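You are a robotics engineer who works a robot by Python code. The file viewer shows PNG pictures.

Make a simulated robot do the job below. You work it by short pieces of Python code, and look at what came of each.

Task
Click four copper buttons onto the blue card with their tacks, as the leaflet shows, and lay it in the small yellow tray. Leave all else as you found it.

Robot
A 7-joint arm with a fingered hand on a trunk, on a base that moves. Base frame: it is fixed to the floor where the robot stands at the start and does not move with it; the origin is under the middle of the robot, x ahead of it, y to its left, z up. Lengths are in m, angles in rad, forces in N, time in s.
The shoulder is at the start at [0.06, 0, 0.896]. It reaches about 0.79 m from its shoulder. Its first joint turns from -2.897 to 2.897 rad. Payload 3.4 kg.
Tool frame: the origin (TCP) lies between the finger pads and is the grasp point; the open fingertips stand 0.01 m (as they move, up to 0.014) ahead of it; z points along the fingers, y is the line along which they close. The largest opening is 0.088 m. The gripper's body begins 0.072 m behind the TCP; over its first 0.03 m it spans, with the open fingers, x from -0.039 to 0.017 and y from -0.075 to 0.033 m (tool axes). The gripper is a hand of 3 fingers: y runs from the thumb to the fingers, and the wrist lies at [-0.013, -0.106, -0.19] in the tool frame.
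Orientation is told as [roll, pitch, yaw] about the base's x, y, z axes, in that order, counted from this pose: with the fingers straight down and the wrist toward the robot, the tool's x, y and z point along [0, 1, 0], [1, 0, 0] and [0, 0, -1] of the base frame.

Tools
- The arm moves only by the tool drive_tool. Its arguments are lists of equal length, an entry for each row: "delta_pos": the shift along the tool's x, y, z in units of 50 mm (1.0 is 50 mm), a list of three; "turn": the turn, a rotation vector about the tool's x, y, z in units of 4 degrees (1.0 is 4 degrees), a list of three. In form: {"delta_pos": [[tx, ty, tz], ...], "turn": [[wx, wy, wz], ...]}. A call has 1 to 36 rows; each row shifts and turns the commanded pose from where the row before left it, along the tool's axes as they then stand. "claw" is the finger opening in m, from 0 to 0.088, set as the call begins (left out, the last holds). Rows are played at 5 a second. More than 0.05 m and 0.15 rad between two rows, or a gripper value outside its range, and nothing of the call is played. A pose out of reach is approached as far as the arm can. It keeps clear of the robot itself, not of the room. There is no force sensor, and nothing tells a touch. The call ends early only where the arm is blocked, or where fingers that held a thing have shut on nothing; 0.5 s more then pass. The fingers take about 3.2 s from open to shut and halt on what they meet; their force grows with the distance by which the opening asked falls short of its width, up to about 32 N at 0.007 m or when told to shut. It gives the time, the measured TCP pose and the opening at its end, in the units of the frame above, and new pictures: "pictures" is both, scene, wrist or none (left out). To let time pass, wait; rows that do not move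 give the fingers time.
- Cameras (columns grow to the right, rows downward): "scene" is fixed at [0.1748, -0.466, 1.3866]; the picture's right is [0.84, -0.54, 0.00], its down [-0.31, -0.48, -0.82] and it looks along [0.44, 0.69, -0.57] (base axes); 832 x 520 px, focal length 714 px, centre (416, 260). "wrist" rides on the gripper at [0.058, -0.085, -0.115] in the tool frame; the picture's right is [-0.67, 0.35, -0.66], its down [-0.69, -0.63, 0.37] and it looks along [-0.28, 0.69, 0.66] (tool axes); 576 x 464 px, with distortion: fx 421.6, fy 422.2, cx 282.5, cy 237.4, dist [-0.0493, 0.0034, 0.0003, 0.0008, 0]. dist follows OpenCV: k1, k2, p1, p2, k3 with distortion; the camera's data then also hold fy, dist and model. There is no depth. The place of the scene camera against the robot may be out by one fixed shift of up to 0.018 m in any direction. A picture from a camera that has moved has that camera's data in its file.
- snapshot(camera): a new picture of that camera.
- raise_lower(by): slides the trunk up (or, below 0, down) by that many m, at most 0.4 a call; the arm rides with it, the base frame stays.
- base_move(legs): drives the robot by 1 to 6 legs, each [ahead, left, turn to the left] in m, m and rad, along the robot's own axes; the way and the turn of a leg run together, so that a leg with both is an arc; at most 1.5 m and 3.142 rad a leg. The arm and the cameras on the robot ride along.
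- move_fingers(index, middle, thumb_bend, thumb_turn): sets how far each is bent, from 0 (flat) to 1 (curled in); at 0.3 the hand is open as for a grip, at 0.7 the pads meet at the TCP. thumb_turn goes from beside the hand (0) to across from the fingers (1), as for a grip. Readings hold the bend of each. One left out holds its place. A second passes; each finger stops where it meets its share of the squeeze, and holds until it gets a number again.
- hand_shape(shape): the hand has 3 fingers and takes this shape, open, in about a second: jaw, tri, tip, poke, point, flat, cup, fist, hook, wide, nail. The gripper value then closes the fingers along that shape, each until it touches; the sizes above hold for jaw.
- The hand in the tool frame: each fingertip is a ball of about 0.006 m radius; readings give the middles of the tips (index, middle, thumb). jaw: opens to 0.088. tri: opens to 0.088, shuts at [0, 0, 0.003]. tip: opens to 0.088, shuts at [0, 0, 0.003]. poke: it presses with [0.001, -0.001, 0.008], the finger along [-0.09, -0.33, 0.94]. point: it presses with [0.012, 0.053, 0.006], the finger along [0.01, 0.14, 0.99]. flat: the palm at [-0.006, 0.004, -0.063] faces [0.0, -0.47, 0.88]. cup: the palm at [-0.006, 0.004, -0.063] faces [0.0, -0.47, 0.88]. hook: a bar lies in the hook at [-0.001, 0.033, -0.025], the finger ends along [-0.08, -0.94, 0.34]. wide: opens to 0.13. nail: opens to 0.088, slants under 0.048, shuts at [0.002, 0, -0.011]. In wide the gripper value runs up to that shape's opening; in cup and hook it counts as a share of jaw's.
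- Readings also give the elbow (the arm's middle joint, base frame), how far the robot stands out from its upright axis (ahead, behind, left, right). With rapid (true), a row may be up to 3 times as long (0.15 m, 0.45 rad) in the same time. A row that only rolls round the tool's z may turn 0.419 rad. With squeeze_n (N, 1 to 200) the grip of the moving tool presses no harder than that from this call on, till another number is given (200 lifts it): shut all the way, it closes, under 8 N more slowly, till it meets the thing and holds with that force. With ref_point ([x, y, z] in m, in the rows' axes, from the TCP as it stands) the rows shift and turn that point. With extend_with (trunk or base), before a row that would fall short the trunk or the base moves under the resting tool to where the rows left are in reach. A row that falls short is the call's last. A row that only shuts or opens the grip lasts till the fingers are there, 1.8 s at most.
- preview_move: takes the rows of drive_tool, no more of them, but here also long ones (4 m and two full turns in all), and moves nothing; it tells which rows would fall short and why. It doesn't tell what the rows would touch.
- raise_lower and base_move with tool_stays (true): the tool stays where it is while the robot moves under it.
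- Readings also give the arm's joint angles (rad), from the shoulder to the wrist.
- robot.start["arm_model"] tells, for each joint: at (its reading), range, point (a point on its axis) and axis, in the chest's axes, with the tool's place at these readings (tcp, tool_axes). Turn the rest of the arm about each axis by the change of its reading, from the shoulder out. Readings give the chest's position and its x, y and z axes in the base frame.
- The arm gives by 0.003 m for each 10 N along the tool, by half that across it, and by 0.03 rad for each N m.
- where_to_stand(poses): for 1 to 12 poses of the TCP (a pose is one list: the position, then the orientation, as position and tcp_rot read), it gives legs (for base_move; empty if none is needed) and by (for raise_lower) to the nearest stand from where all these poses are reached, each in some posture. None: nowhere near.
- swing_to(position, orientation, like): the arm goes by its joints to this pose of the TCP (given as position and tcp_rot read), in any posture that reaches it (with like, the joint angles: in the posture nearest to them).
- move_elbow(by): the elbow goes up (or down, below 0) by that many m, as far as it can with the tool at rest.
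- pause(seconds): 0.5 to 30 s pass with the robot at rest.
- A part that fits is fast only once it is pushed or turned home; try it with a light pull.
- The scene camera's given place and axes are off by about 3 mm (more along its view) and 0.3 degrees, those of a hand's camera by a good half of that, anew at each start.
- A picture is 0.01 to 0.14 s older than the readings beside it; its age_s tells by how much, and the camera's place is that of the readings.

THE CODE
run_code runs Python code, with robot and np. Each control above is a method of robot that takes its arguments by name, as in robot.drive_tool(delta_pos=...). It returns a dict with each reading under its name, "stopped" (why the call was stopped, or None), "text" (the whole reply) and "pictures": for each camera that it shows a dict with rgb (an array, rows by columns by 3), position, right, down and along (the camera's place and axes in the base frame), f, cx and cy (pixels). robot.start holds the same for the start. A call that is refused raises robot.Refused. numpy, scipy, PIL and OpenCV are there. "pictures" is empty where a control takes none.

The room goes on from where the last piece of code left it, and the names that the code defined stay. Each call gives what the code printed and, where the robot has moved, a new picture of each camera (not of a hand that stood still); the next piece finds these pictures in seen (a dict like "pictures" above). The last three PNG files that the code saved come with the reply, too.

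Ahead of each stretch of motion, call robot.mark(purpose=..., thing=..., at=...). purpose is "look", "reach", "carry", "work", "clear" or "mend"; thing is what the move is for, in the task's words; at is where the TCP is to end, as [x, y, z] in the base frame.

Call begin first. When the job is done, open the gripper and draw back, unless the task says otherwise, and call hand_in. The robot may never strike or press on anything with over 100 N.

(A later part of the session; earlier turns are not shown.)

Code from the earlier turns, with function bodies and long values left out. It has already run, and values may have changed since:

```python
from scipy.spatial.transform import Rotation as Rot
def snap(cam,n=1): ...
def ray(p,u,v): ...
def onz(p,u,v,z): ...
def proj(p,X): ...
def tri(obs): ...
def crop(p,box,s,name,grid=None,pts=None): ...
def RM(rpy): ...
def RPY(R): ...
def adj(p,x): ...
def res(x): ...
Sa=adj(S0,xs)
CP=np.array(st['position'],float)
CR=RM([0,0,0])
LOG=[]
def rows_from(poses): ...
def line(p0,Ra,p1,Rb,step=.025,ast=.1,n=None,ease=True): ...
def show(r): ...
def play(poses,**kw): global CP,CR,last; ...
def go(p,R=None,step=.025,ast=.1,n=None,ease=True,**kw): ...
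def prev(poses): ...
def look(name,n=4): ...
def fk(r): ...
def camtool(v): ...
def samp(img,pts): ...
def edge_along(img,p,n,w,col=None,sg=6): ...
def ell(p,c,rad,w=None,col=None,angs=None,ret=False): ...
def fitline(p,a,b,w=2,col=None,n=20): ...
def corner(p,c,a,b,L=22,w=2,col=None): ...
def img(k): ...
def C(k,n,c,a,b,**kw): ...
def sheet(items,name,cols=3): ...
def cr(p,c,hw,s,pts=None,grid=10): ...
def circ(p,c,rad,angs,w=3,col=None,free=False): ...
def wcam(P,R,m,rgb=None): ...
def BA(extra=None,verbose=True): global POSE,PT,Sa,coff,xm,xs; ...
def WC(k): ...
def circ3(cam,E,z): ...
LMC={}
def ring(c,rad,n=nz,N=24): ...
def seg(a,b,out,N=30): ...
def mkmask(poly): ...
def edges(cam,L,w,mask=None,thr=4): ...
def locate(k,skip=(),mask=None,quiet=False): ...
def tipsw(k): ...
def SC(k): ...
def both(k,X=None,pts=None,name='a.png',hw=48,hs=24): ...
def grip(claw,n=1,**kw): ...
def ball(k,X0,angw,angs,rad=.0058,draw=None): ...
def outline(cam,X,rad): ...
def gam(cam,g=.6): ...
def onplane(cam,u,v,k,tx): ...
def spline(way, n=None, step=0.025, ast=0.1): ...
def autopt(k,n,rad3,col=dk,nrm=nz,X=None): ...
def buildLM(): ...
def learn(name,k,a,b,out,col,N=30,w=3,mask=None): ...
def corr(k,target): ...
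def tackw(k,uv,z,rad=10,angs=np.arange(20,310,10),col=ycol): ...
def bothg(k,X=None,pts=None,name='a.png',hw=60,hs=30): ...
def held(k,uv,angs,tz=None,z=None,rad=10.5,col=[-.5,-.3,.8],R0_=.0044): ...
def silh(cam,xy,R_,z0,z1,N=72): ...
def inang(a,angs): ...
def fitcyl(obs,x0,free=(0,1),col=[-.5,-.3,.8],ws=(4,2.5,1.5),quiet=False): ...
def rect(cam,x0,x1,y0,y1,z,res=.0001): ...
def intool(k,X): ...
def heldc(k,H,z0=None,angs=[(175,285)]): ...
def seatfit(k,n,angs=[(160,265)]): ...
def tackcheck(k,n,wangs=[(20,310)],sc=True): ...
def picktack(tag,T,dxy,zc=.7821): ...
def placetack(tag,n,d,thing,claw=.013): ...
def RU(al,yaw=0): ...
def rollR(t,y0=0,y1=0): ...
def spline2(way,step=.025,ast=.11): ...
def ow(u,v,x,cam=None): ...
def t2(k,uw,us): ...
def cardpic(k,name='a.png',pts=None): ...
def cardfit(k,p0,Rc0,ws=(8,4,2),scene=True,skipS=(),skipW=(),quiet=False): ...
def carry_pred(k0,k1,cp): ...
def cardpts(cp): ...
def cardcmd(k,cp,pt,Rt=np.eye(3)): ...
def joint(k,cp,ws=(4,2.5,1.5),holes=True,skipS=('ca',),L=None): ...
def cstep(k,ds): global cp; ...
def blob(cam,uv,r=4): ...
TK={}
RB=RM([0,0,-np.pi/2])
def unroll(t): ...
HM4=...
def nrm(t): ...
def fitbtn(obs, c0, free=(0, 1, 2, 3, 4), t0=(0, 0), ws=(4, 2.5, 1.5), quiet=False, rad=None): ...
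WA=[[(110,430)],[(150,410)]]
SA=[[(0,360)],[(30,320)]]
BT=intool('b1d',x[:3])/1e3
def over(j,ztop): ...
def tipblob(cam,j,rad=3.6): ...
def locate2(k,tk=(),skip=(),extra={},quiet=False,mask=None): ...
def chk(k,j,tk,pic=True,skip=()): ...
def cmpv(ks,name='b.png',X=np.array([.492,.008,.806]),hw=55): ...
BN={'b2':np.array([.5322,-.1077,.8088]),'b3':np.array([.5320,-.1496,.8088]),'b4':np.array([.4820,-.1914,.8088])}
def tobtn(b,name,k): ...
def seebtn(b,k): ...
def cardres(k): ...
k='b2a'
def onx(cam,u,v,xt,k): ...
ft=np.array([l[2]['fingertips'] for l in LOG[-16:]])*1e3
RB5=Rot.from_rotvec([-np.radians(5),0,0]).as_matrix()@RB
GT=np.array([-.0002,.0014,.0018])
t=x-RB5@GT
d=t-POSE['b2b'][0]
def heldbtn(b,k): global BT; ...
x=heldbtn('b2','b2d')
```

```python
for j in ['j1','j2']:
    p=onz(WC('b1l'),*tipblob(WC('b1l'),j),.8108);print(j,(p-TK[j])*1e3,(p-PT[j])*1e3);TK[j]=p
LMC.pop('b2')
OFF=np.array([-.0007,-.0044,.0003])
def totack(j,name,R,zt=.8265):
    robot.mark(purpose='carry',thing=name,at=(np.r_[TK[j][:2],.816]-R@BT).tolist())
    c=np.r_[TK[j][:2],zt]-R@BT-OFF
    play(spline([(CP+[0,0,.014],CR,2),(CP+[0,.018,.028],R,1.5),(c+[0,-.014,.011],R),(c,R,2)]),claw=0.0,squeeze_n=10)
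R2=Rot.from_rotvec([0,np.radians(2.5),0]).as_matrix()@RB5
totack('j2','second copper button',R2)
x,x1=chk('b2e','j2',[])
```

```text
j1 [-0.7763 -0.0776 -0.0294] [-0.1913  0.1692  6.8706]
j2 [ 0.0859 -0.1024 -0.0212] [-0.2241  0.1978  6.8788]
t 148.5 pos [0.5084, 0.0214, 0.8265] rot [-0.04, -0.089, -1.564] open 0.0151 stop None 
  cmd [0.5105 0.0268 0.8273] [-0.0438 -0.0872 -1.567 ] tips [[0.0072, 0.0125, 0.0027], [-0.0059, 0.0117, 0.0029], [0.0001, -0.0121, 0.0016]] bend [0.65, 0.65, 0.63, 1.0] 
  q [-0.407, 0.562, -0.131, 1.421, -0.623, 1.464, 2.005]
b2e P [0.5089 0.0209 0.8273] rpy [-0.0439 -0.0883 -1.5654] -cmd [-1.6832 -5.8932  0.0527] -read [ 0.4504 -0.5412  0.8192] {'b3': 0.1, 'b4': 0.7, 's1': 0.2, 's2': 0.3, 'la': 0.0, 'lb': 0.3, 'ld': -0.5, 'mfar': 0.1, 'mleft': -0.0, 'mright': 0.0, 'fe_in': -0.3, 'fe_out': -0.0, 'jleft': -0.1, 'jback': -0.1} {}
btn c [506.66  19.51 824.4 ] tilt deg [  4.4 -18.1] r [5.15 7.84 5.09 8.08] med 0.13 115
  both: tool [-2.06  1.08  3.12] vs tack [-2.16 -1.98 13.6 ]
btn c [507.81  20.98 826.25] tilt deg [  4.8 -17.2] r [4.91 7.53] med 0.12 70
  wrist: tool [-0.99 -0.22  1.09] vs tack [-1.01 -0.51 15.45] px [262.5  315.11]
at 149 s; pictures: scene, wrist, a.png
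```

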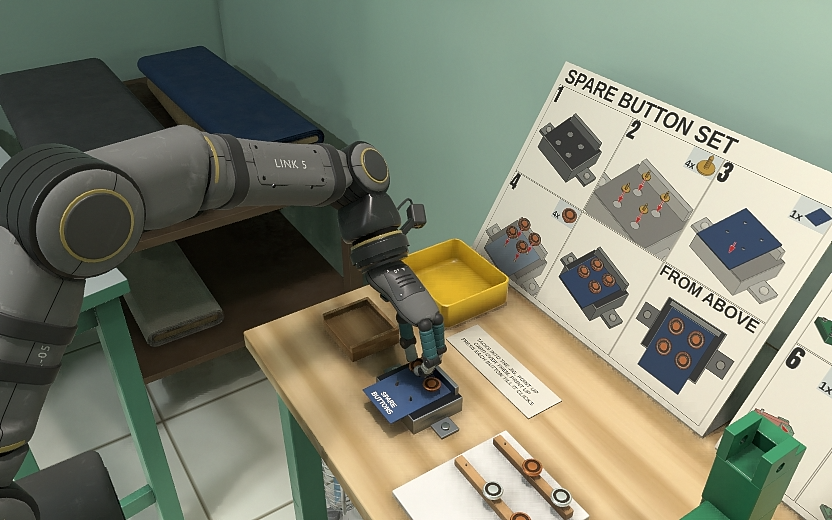

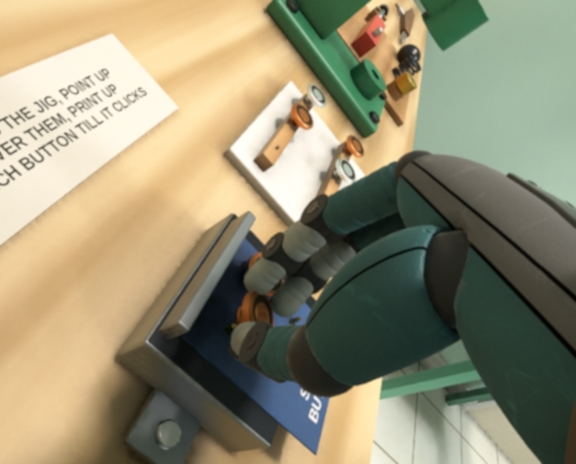

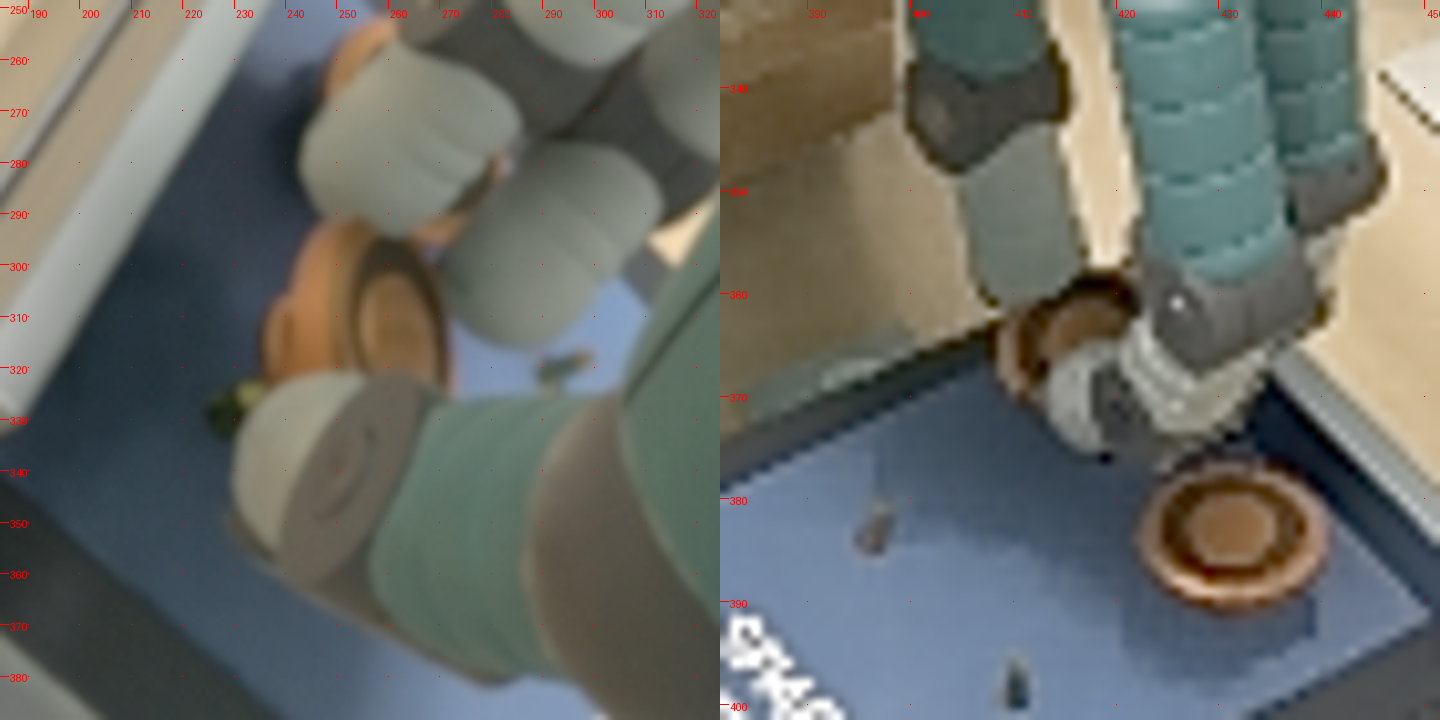

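```python
k='b2e'
c2=wcam(*POSE[k],xm,seen['wrist']['rgb'])
WB=[[(150,390)],[(160,260),(300,380)]]
for c in (WC(k),c2):
    fitbtn([(c,WB)],x[:3],free=(0,1,3,4),t0=x[3:5],ws=(2,1.5))
x=fitbtn([(WC(k),WB),(SC(k),[[(130,330)],[(130,215),(290,340)]])],x[:3],t0=x[3:5],ws=(2,1.5))
n_=nrm(x[3:5]);bot=x[:3]-.0102*n_;print(bot,(bot-TK['j2'])*1e3)
pts=np.r_[ring(x[:3],.0079,n_)[0],ring(x[:3]-.0038*n_,.0097,n_)[0],ring(bot,.0042,n_)[0],[TK['j2']]]
sheet([cr(gam(WC(k)),[258,312],36,9,pts=proj(WC(k),pts)),cr(gam(c2),[258,312],36,9),cr(gam(SC(k)),proj(Sa,x[:3]),18,18,pts=proj(Sa,pts))],'a.png')
Rb=Rot.from_rotvec([x[3],x[4],0]).as_matrix();print(((tipsw(k)-x[:3])@Rb*1e3).round(1))
```

```text
btn c [506.98  19.2  824.4 ] tilt deg [  3. -14.] r [4.76 6.97] med 0.18 48
btn c [506.98  19.2  824.4 ] tilt deg [  3.  -14.1] r [4.77 6.96] med 0.19 48
btn c [506.5   19.7  824.36] tilt deg [  5.2 -18.3] r [5.41 8.02 4.91 7.88] med 0.14 93
[0.5097 0.0206 0.8147] [ 0.8735 -0.8714  3.9187]
[[  9.5 -11.5  -0.9]
 [ -2.8 -10.5   3.4]
 [  2.1  13.   -1.6]]
at 149 s; pictures: a.png
```

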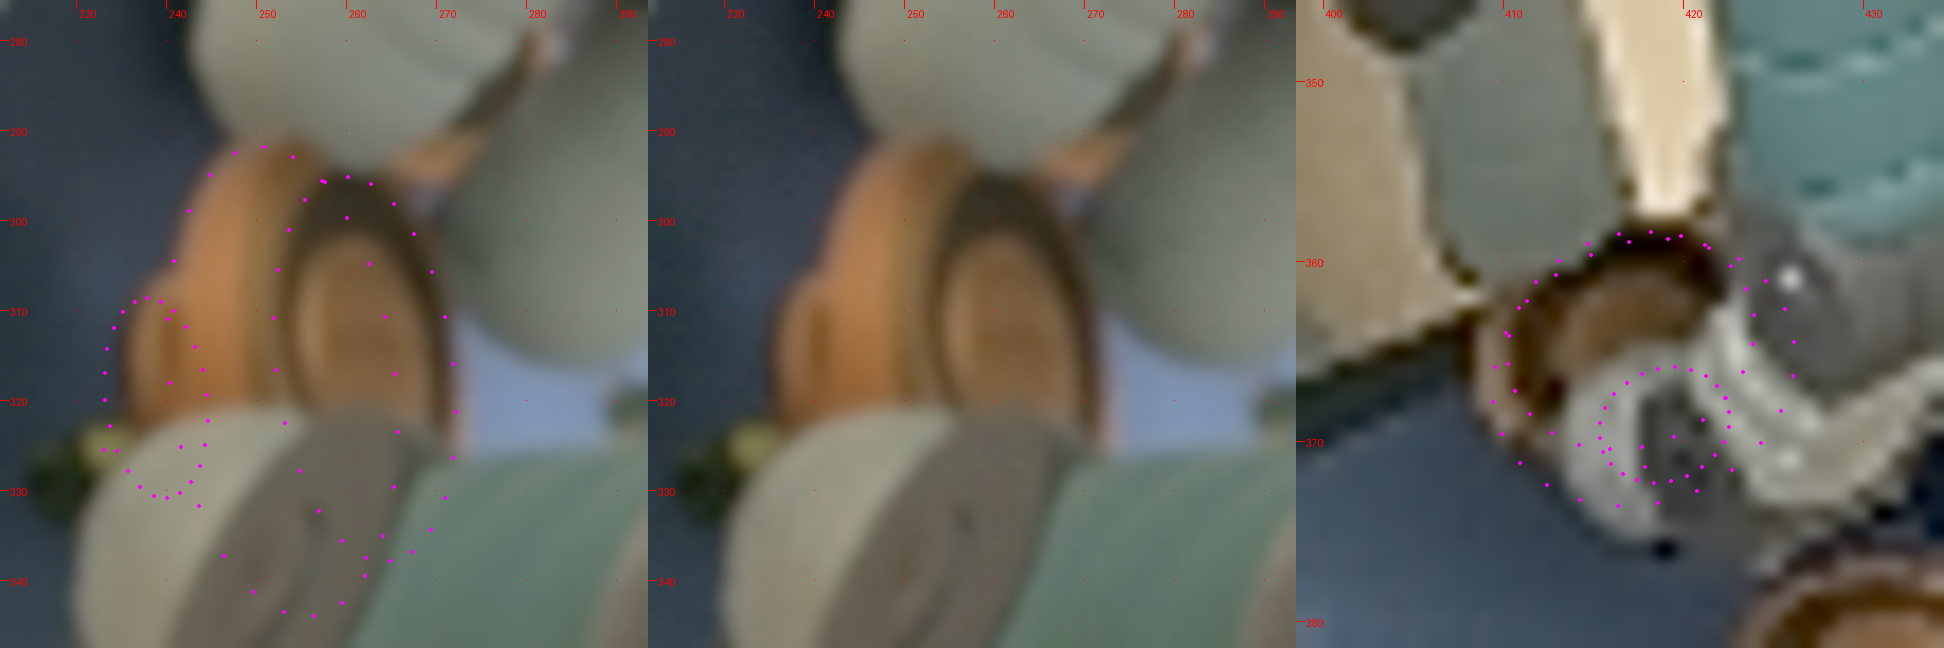

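```python
k='b2e'
bot=np.array([.5092,.0204,.8149])
def pivot(k,X,Xn,rv,n):
    # poses that turn the hand by rv about the carried point X while it goes to Xn
    P_,R_=POSE[k];out=[]
    for i in range(1,n+1):
        s=i/n;s=.5*s+.5*(3*s*s-2*s**3);Q=Rot.from_rotvec(np.array(rv)*s).as_matrix()
        out.append((CP-P_+X+(Xn-X)*s+Q@(P_-X),Q@CR))
    return out
W=pivot(k,bot,np.r_[TK['j2'][:2],.8155],np.radians([-3.5,15.5,0]),5)
prev(W)
play(W)
BT=POSE[k][1].T@(x[:3]-POSE[k][0])
k='b2f';look(k);locate2(k)
c0=POSE[k][0]+POSE[k][1]@BT;print(c0)
sheet([cr(gam(WC(k)),[252,312],60,6,pts=proj(WC(k),np.array([TK['j2'],c0]))),cr(gam(SC(k)),proj(Sa,c0),30,12,pts=proj(Sa,np.array([TK['j2'],c0])))],'a.png')
```

```text
every row is in reach
fingertips at the last pose, as now bent (base frame): [[0.518, 0.012, 0.824], [0.505, 0.012, 0.828], [0.511, 0.036, 0.823]]
t 150.4 pos [0.5131, 0.0232, 0.8257] rot [-0.319, -0.145, -1.535] open 0.0146 stop None 
  cmd [0.5135 0.0286 0.8275] [-0.3173 -0.1433 -1.5353] tips [[0.0072, 0.0125, 0.0027], [-0.0079, 0.0118, 0.0034], [0.0001, -0.0121, 0.0016]] bend [0.65, 0.65, 0.64, 1.0] 
  q [-0.374, 0.81, -0.126, 1.061, -0.606, 1.761, 1.747]
b2f P [0.5129 0.0225 0.8276] rpy [-0.3253 -0.1433 -1.5348] -cmd [-0.5822 -6.0531  0.162 ] -read [-0.1984 -0.6636  1.9197] {'b3': 0.6, 'b4': 1.1, 's1': -0.0, 's2': 0.2, 'la': -0.2, 'lb': 0.1, 'ld': -0.2, 'mfar': 0.0, 'mleft': 0.2, 'mright': 0.1, 'fe_in': -0.6, 'jleft': -0.1, 'jback': -0.6} {}
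[0.5098 0.0212 0.8255]
at 150 s; pictures: scene, wrist, a.png
```

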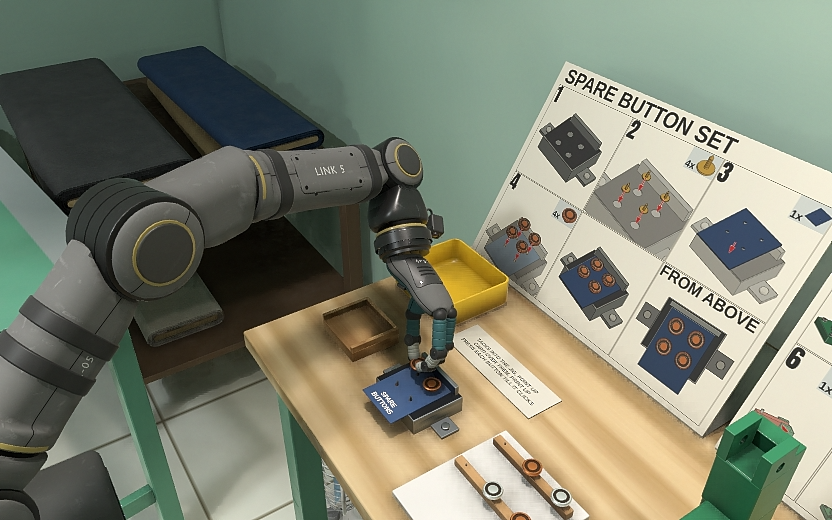

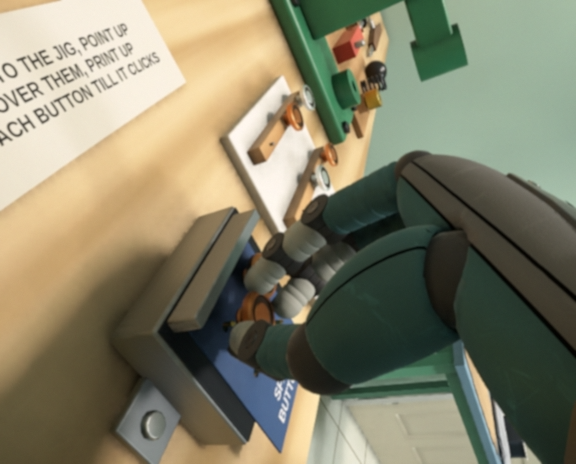

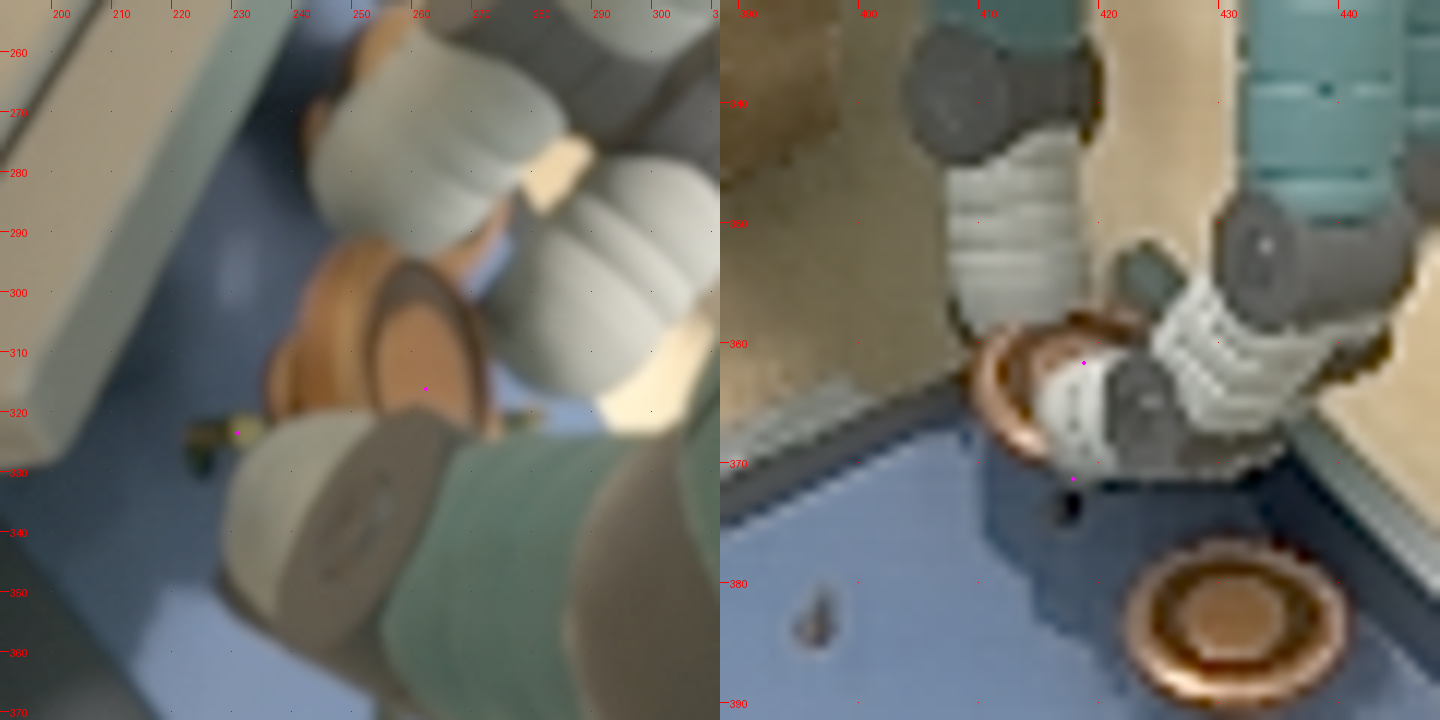

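```python
k='b2f'
WB=[[(170,390)],[(170,260),(300,380)]]
x=fitbtn([(WC(k),WB),(SC(k),[[(170,290)],[(130,240),(270,330)]])],c0,ws=(2,1.5))
def axispic(k,j,x,name='a.png'):
    n_=nrm(x[3:5]);bot=x[:3]-.0098*n_
    ax=np.array([np.r_[TK[j][:2],z] for z in np.arange(.8058,.828,.0025)])
    pts=np.r_[ring(x[:3],.0079,n_)[0],ring(x[:3]-.0038*n_,.0097,n_)[0],ring(bot,.0042,n_)[0],ax]
    sheet([cr(gam(WC(k)),[250,314],38,9,pts=proj(WC(k),pts),grid=5),cr(gam(SC(k)),proj(Sa,x[:3]-[0,0,.005]),19,18,pts=proj(Sa,pts),grid=5)],name)
    print('top-tack',(x[:3]-TK[j])*1e3,'bottom-tack',(bot-TK[j])*1e3)
axispic(k,'j2',x)
u=tipblob(WC(k),'j2',3);print(u,proj(WC(k),TK['j2']))
print('d px per mm x,y,z wrist',[(proj(WC(k),TK['j2']+.001*e)-proj(WC(k),TK['j2'])).round(2) for e in np.eye(3)],'scene',[(proj(Sa,TK['j2']+.001*e)-proj(Sa,TK['j2'])).round(2) for e in np.eye(3)])
sheet([cr(gam(SC(kk)),proj(Sa,TK['j2']),8,25,pts=proj(Sa,np.array([np.r_[TK['j2'][:2],z] for z in (.8058,.8108)])),grid=2) for kk in ['c14','b2a','b2d']],'b.png')
```

```text
btn c [509.26  20.51 825.03] tilt deg [-1.7  0.8] r [5.17 7.59 4.72 8.11] med 0.15 84
top-tack [ 0.432  -0.9735 14.2341] bottom-tack [ 0.2876 -1.2713  4.4397]
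[232.8951 323.6344] [231.1137 323.6513]
d px per mm x,y,z wrist [array([-1.22, -1.79]), array([-0.87,  1.9 ]), array([ 2.12, -0.32])] scene [array([ 0.73, -0.33]), array([-0.48, -0.52]), array([ 0.  , -0.64])]
at 150 s; pictures: a.png, b.png
```

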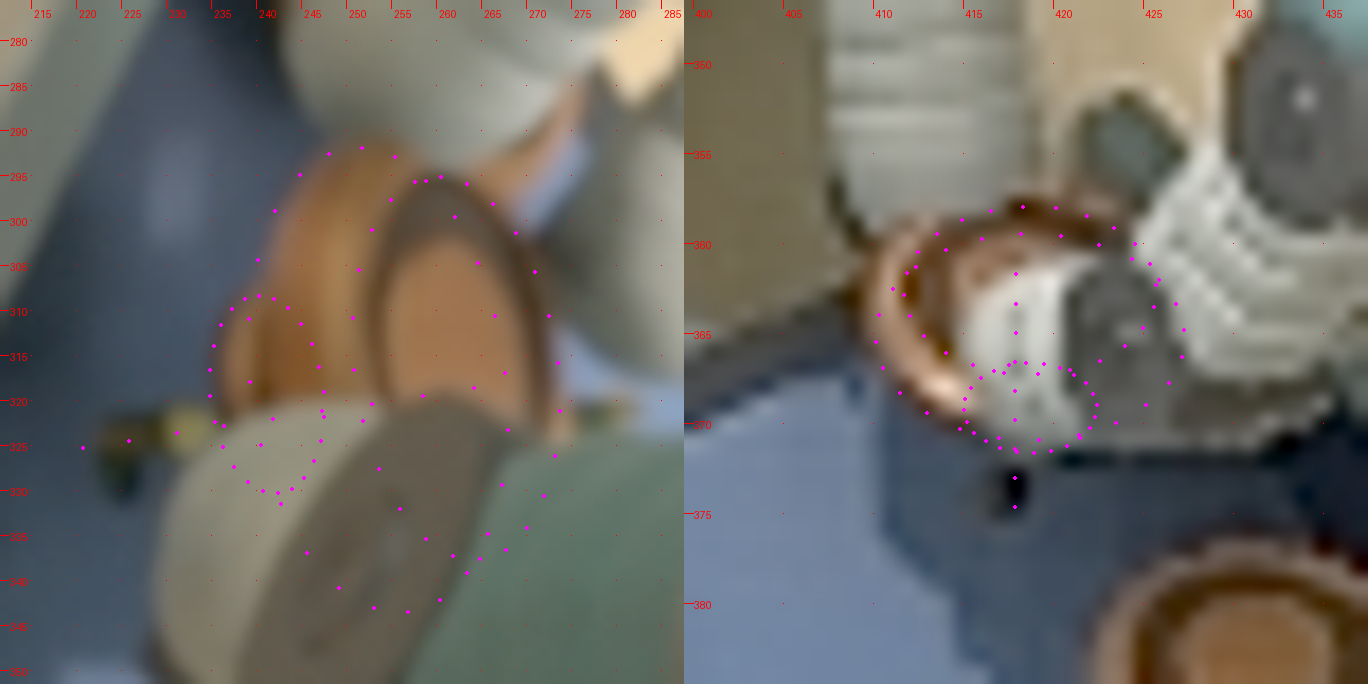

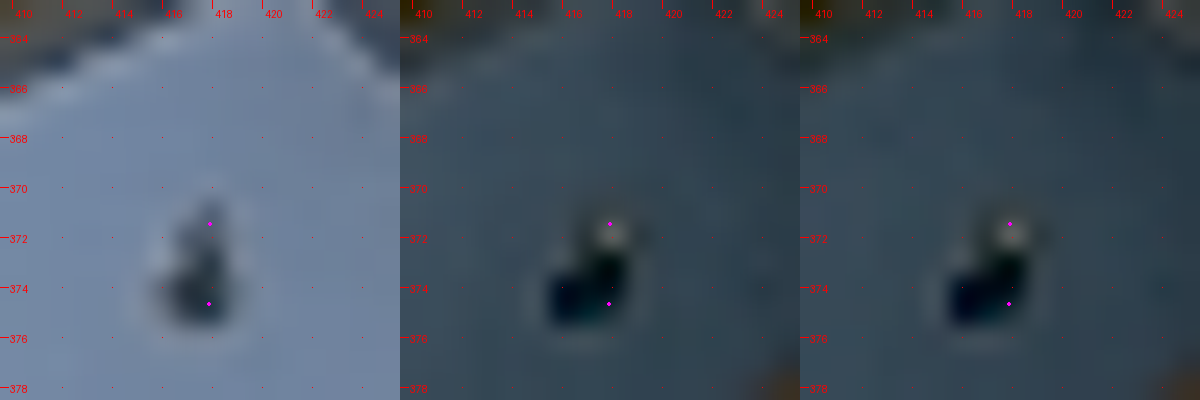

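```python
BT=POSE[k][1].T@(x[:3]-POSE[k][0])
go(CP+[-.0004,.0011,-.002],n=2)
k='b2g';look(k);locate2(k)
x=fitbtn([(WC(k),WB),(SC(k),[[(170,290)],[(130,240),(270,330)]])],POSE[k][0]+POSE[k][1]@BT,ws=(2,1.5))
axispic(k,'j2',x)
```

```text
t 151.2 pos [0.512, 0.0237, 0.8242] rot [-0.317, -0.145, -1.535] open 0.0146 stop None 
  cmd [0.5131 0.0297 0.8255] [-0.3173 -0.1433 -1.5353] tips [[0.0072, 0.0125, 0.0027], [-0.0079, 0.0118, 0.0034], [0.0001, -0.0121, 0.0016]] bend [0.65, 0.65, 0.64, 1.0] 
  q [-0.377, 0.808, -0.124, 1.068, -0.604, 1.758, 1.754]
b2g P [0.512  0.0238 0.8262] rpy [-0.3239 -0.1435 -1.5344] -cmd [-1.0924 -5.9179  0.7602] -read [-0.0086  0.0716  2.0179] {'b3': 0.6, 'b4': 1.2, 's1': -0.1, 's2': 0.2, 'la': -0.2, 'lb': -0.0, 'ld': -0.2, 'mfar': 0.0, 'mleft': 0.2, 'mright': 0.0, 'fe_in': -0.6, 'fe_out': -0.5, 'jleft': -0.1, 'jback': -0.6} {}
btn c [508.56  21.65 823.64] tilt deg [-2.8  1.8] r [4.96 7.27 3.45 8.39] med 0.15 85
top-tack [-0.2673  0.1619 12.8427] bottom-tack [-0.5761 -0.3219  3.0595]
at 151 s; pictures: scene, wrist, a.png
```

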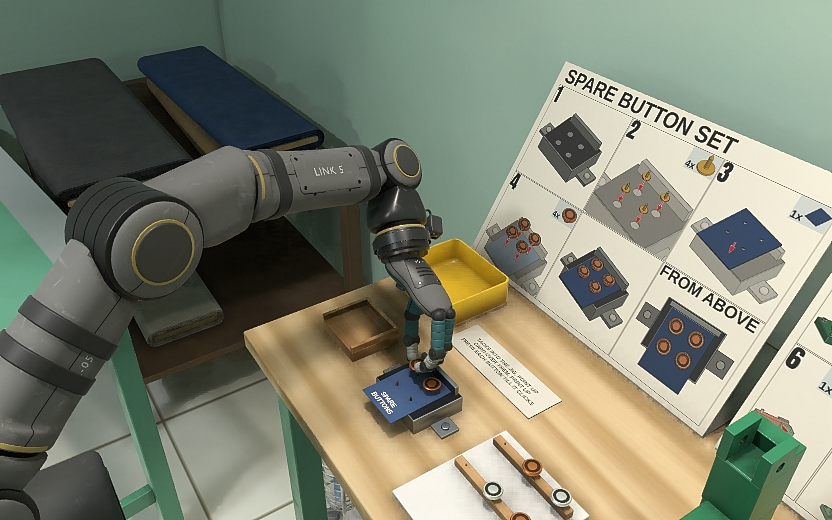

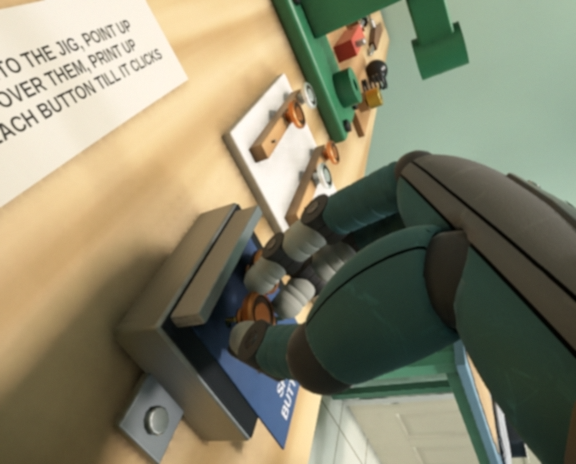

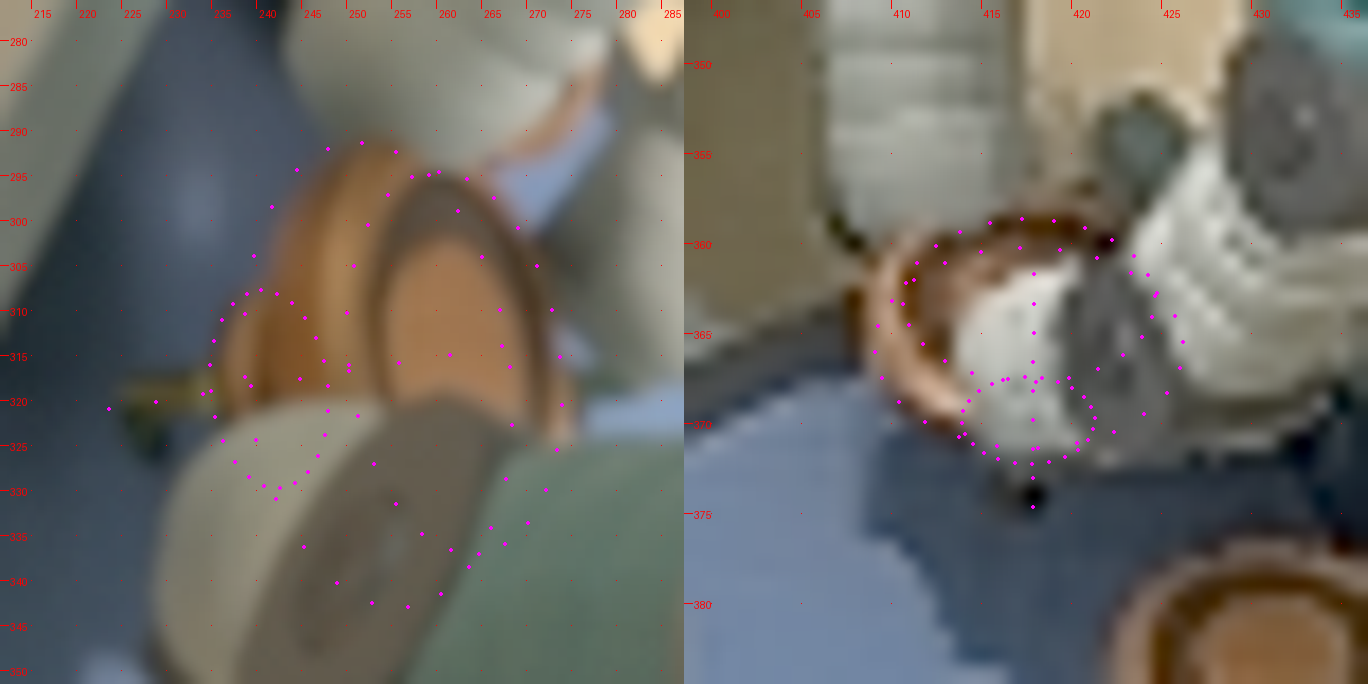

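```python
go(CP+[.0002,0,-.005],n=3)
k='b2h';look(k);locate2(k)
x=fitbtn([(WC(k),WB),(SC(k),[[(170,290)],[(130,240),(270,330)]])],POSE[k][0]+POSE[k][1]@BT,ws=(2,1.5));print(intool(k,x[:3]),BT*1e3)
axispic(k,'j2',x)
```

```text
t 152.1 pos [0.5116, 0.0241, 0.8193] rot [-0.317, -0.145, -1.535] open 0.0146 stop None 
  cmd [0.5133 0.0297 0.8205] [-0.3173 -0.1433 -1.5353] tips [[0.0072, 0.0125, 0.0027], [-0.0079, 0.0118, 0.0034], [0.0001, -0.0121, 0.0016]] bend [0.65, 0.65, 0.64, 1.0] 
  q [-0.377, 0.819, -0.124, 1.068, -0.602, 1.751, 1.761]
b2h P [0.5126 0.0242 0.8211] rpy [-0.3238 -0.1434 -1.5348] -cmd [-0.6915 -5.4409  0.6588] -read [0.9924 0.1486 1.8164] {'b3': 0.4, 'b4': 1.3, 's1': -0.1, 's2': 0.1, 'la': -0.2, 'ld': -0.2, 'mfar': 0.0, 'mleft': 0.2, 'mright': 0.1, 'fe_in': -0.9, 'fe_out': 0.6, 'jleft': -0.1, 'jback': -0.4} {}
btn c [508.68  21.98 818.57] tilt deg [-1.7 -0.2] r [5.19 7.68 4.79 7.89] med 0.13 84
[-2.8811  1.737   3.9468] [-2.6167  1.5021  3.8683]
top-tack [-0.1404  0.4975  7.7686] bottom-tack [-0.1022  0.213  -2.0272]
at 152 s; pictures: scene, wrist, a.png
```

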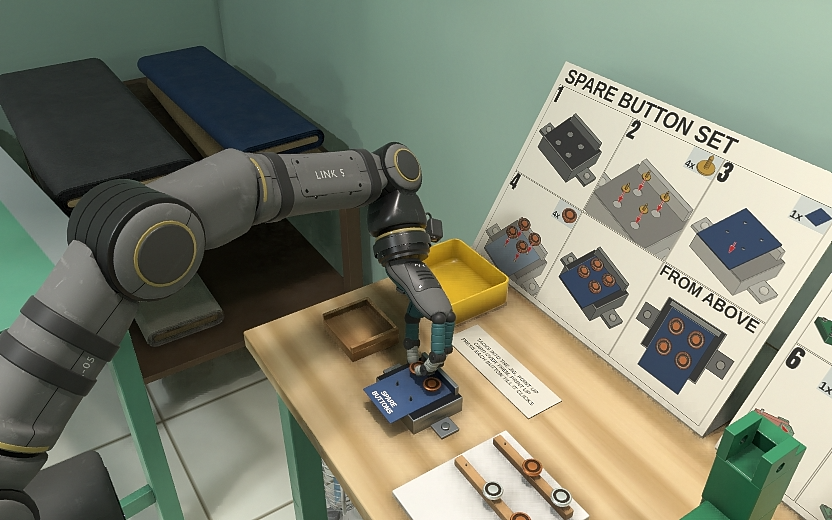

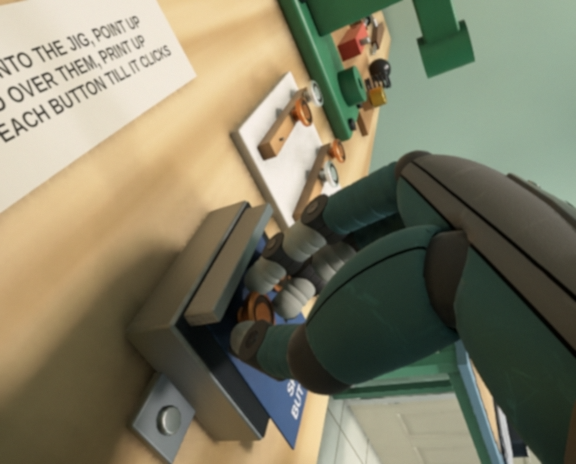

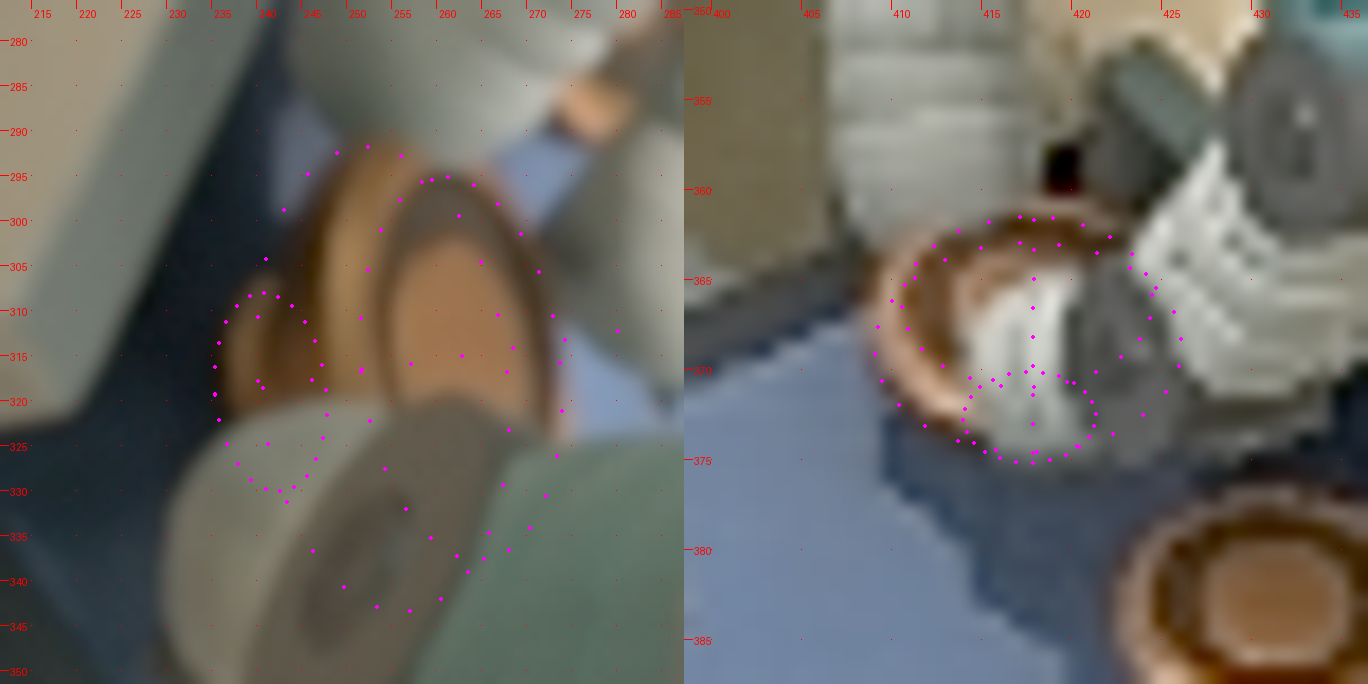

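```python
robot.mark(purpose='work',thing='second copper button',at=(POSE[k][0]-[0,0,.004]).tolist())
go(CP+[0,-.0002,-.007],n=3)
k='b2i';look(k);locate2(k)
x=fitbtn([(WC(k),WB),(SC(k),[[(170,290)],[(130,240),(270,330)]])],np.r_[TK['j2'][:2],.8158],ws=(3,2,1.5));print(intool(k,x[:3]),BT*1e3)
axispic(k,'j2',x)
y=fitbtn([(SC(k),[[(-30,210)],[(-20,200)]])],np.r_[TK['j3'][:2],.816],free=(0,1),quiet=True);print(k,proj(Sa,y[:3]).round(2))
cmpv(['b2h','b2i'])
```

```text
t 153.0 pos [0.5119, 0.0248, 0.8165] rot [-0.317, -0.147, -1.535] open 0.0145 stop None 
  cmd [0.5133 0.0295 0.8135] [-0.3173 -0.1433 -1.5353] tips [[0.0072, 0.0125, 0.0027], [-0.0083, 0.0129, 0.0013], [0.0001, -0.0121, 0.0016]] bend [0.65, 0.65, 0.64, 1.0] 
  q [-0.377, 0.827, -0.126, 1.066, -0.602, 1.745, 1.765]
b2i P [0.5129 0.0237 0.818 ] rpy [-0.3236 -0.1462 -1.5356] -cmd [-0.4032 -5.8285  4.5489] -read [ 0.9806 -1.139   1.5066] {'b3': 0.6, 'b4': 1.4, 's1': -0.4, 's2': 0.0, 'la': -0.2, 'ld': -0.2, 'mfar': 0.0, 'mleft': 0.3, 'mright': -0.3, 'fe_in': -1.1, 'jleft': -0.1, 'jback': -0.2} {}
btn c [508.81  21.04 816.18] tilt deg [-1.3  0.1] r [5.26 7.79 4.45 7.72] med 0.16 84
[-3.2606  2.1818  3.3762] [-2.6167  1.5021  3.8683]
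top-tack [-0.0191 -0.4445  5.3835] bottom-tack [-0.0409 -0.6652 -4.414 ]
b2i [431.81 383.09]
at 154 s; pictures: scene, wrist, a.png, b.png
```

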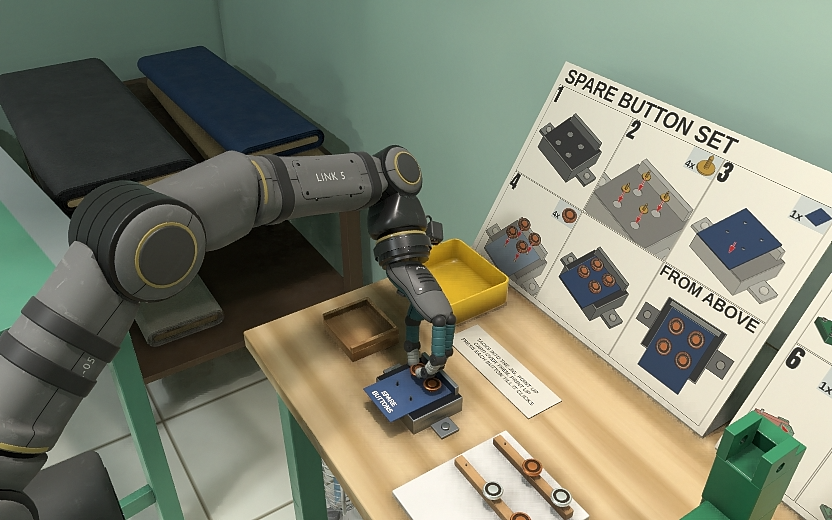

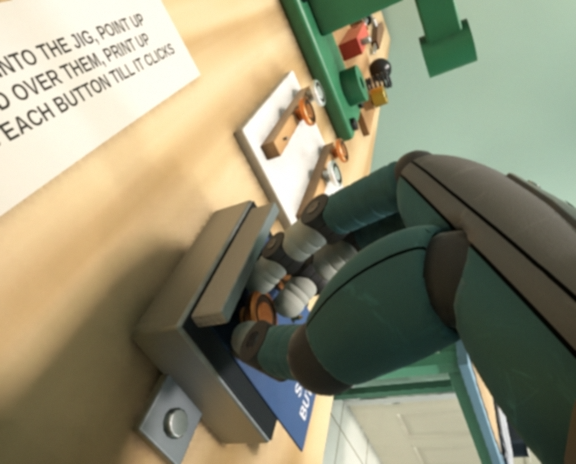

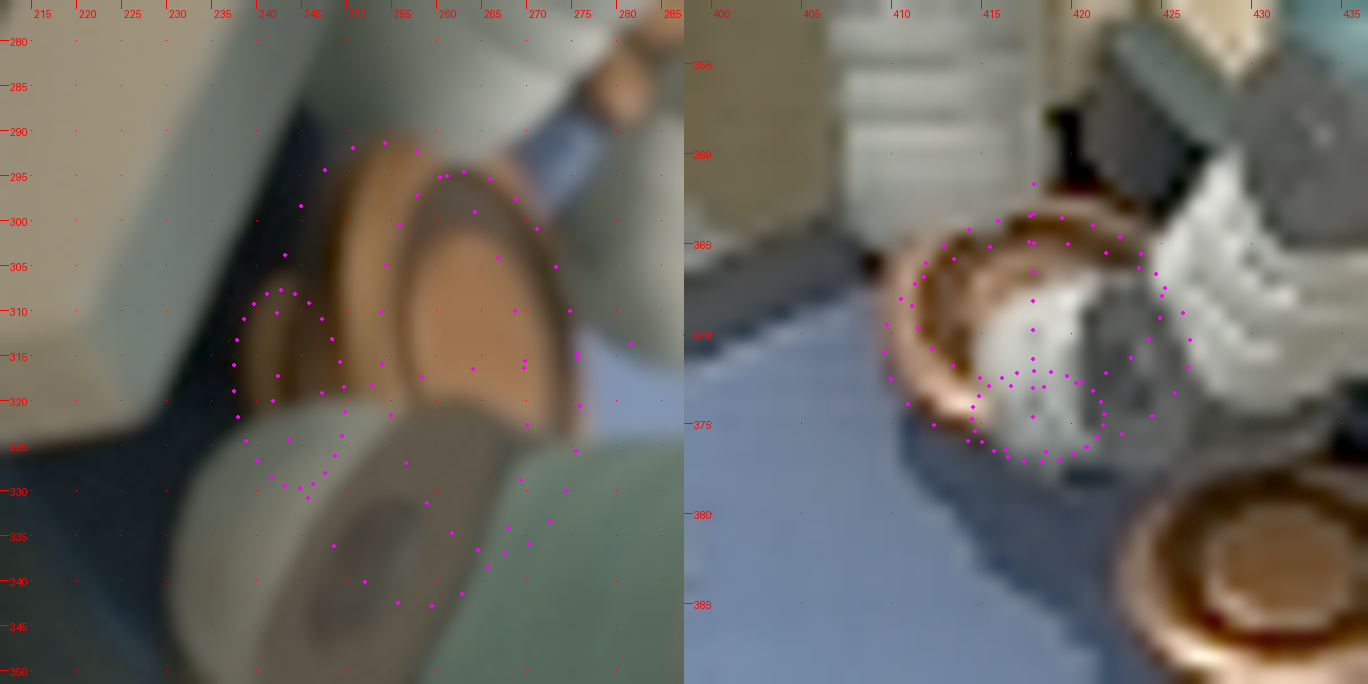

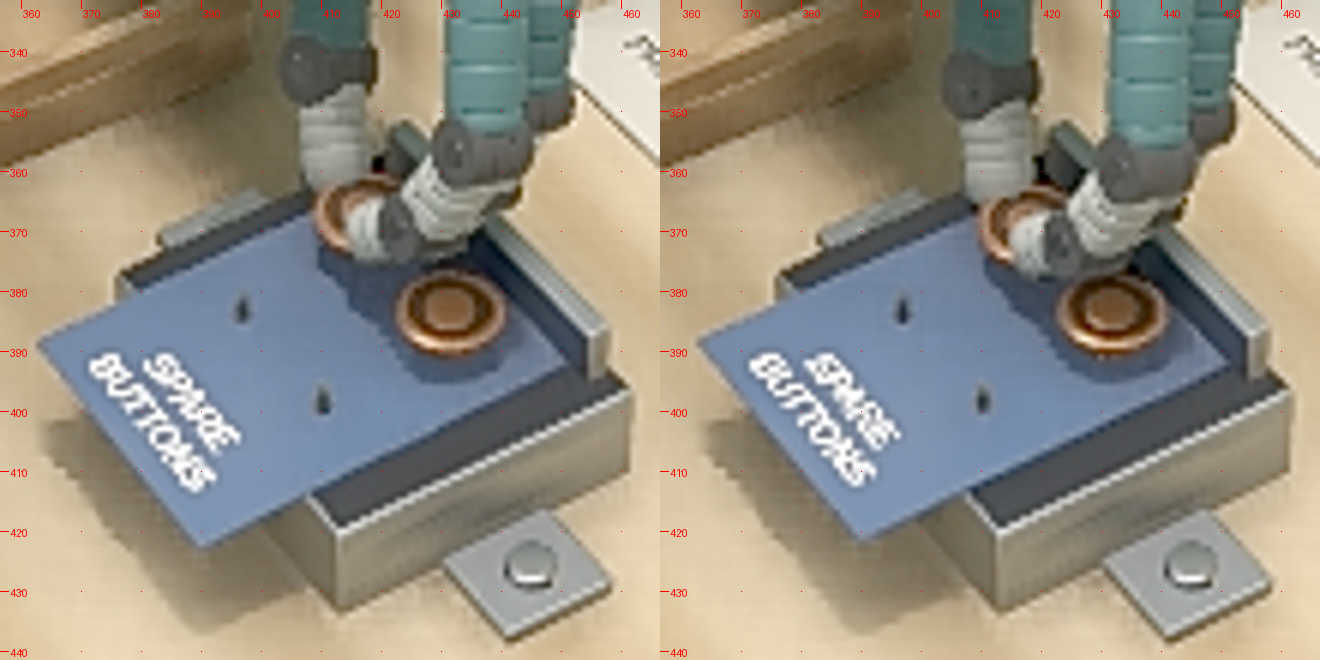

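```python
go(CP+[0,0,.0062],n=2)
k='b2j';look(k);locate2(k)
x=fitbtn([(WC(k),WB),(SC(k),[[(170,290)],[(130,240),(270,330)]])],np.r_[TK['j2'][:2],.8175],ws=(3,2,1.5));print(intool(k,x[:3]),BT*1e3)
axispic(k,'j2',x)
y=fitbtn([(SC(k),[[(-30,210)],[(-20,200)]])],np.r_[TK['j3'][:2],.816],free=(0,1),quiet=True);print(k,proj(Sa,y[:3]).round(2))
for kk in ['b2h','b2i','b2j']: cardres(kk)
cmpv(['b2h','b2i','b2j'])
```

```text
t 156.9 pos [0.5133, 0.0251, 0.8186] rot [-0.319, -0.145, -1.535] open 0.0146 stop None 
  cmd [0.5133 0.0295 0.8197] [-0.3173 -0.1433 -1.5353] tips [[0.0072, 0.0125, 0.0027], [-0.0076, 0.0137, 0.0038], [0.0001, -0.0121, 0.0016]] bend [0.65, 0.64, 0.64, 1.0] 
  q [-0.377, 0.822, -0.126, 1.07, -0.602, 1.747, 1.763]
b2j P [0.5129 0.024  0.8189] rpy [-0.3262 -0.1435 -1.5347] -cmd [-0.3665 -5.5325 -0.7596] -read [-0.3827 -1.143   0.298 ] {'b3': 0.8, 'b4': 1.3, 's1': -0.3, 's2': 0.0, 'la': -0.2, 'ld': -0.2, 'mfar': 0.0, 'mleft': 0.3, 'mright': -0.2, 'fe_in': -1.1, 'jleft': -0.1, 'jback': -0.3} {}
btn c [508.77  20.97 816.12] tilt deg [-2.7  1.7] r [5.08 7.46 4.66 8.03] med 0.2 84
[-3.0201  2.4077  4.3474] [-2.6167  1.5021  3.8683]
top-tack [-0.0559 -0.5148  5.3241] bottom-tack [-0.3439 -0.978  -4.4607]
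b2j [431.82 382.88]
b2h {'ca': [-0.17, 0.35, 0.57], 'cb': [1.3, 1.04, 0.37], 'cc': [-0.22, 0.08, 0.12], 'cd': [0.17, 0.11, -0.08]}
b2i {'ca': [-0.51, -0.2, -0.21], 'cb': [-0.09, 0.32, 0.19], 'cc': [-0.19, -0.36, -0.54], 'cd': [-0.59, -0.33, -0.02]}
b2j {'ca': [-0.52, -0.19, -0.25], 'cb': [0.6, 0.66, 0.37], 'cc': [-0.24, -0.34, -0.6], 'cd': [-0.56, -0.32, -0.05]}
at 157 s; pictures: scene, wrist, a.png, b.png
```

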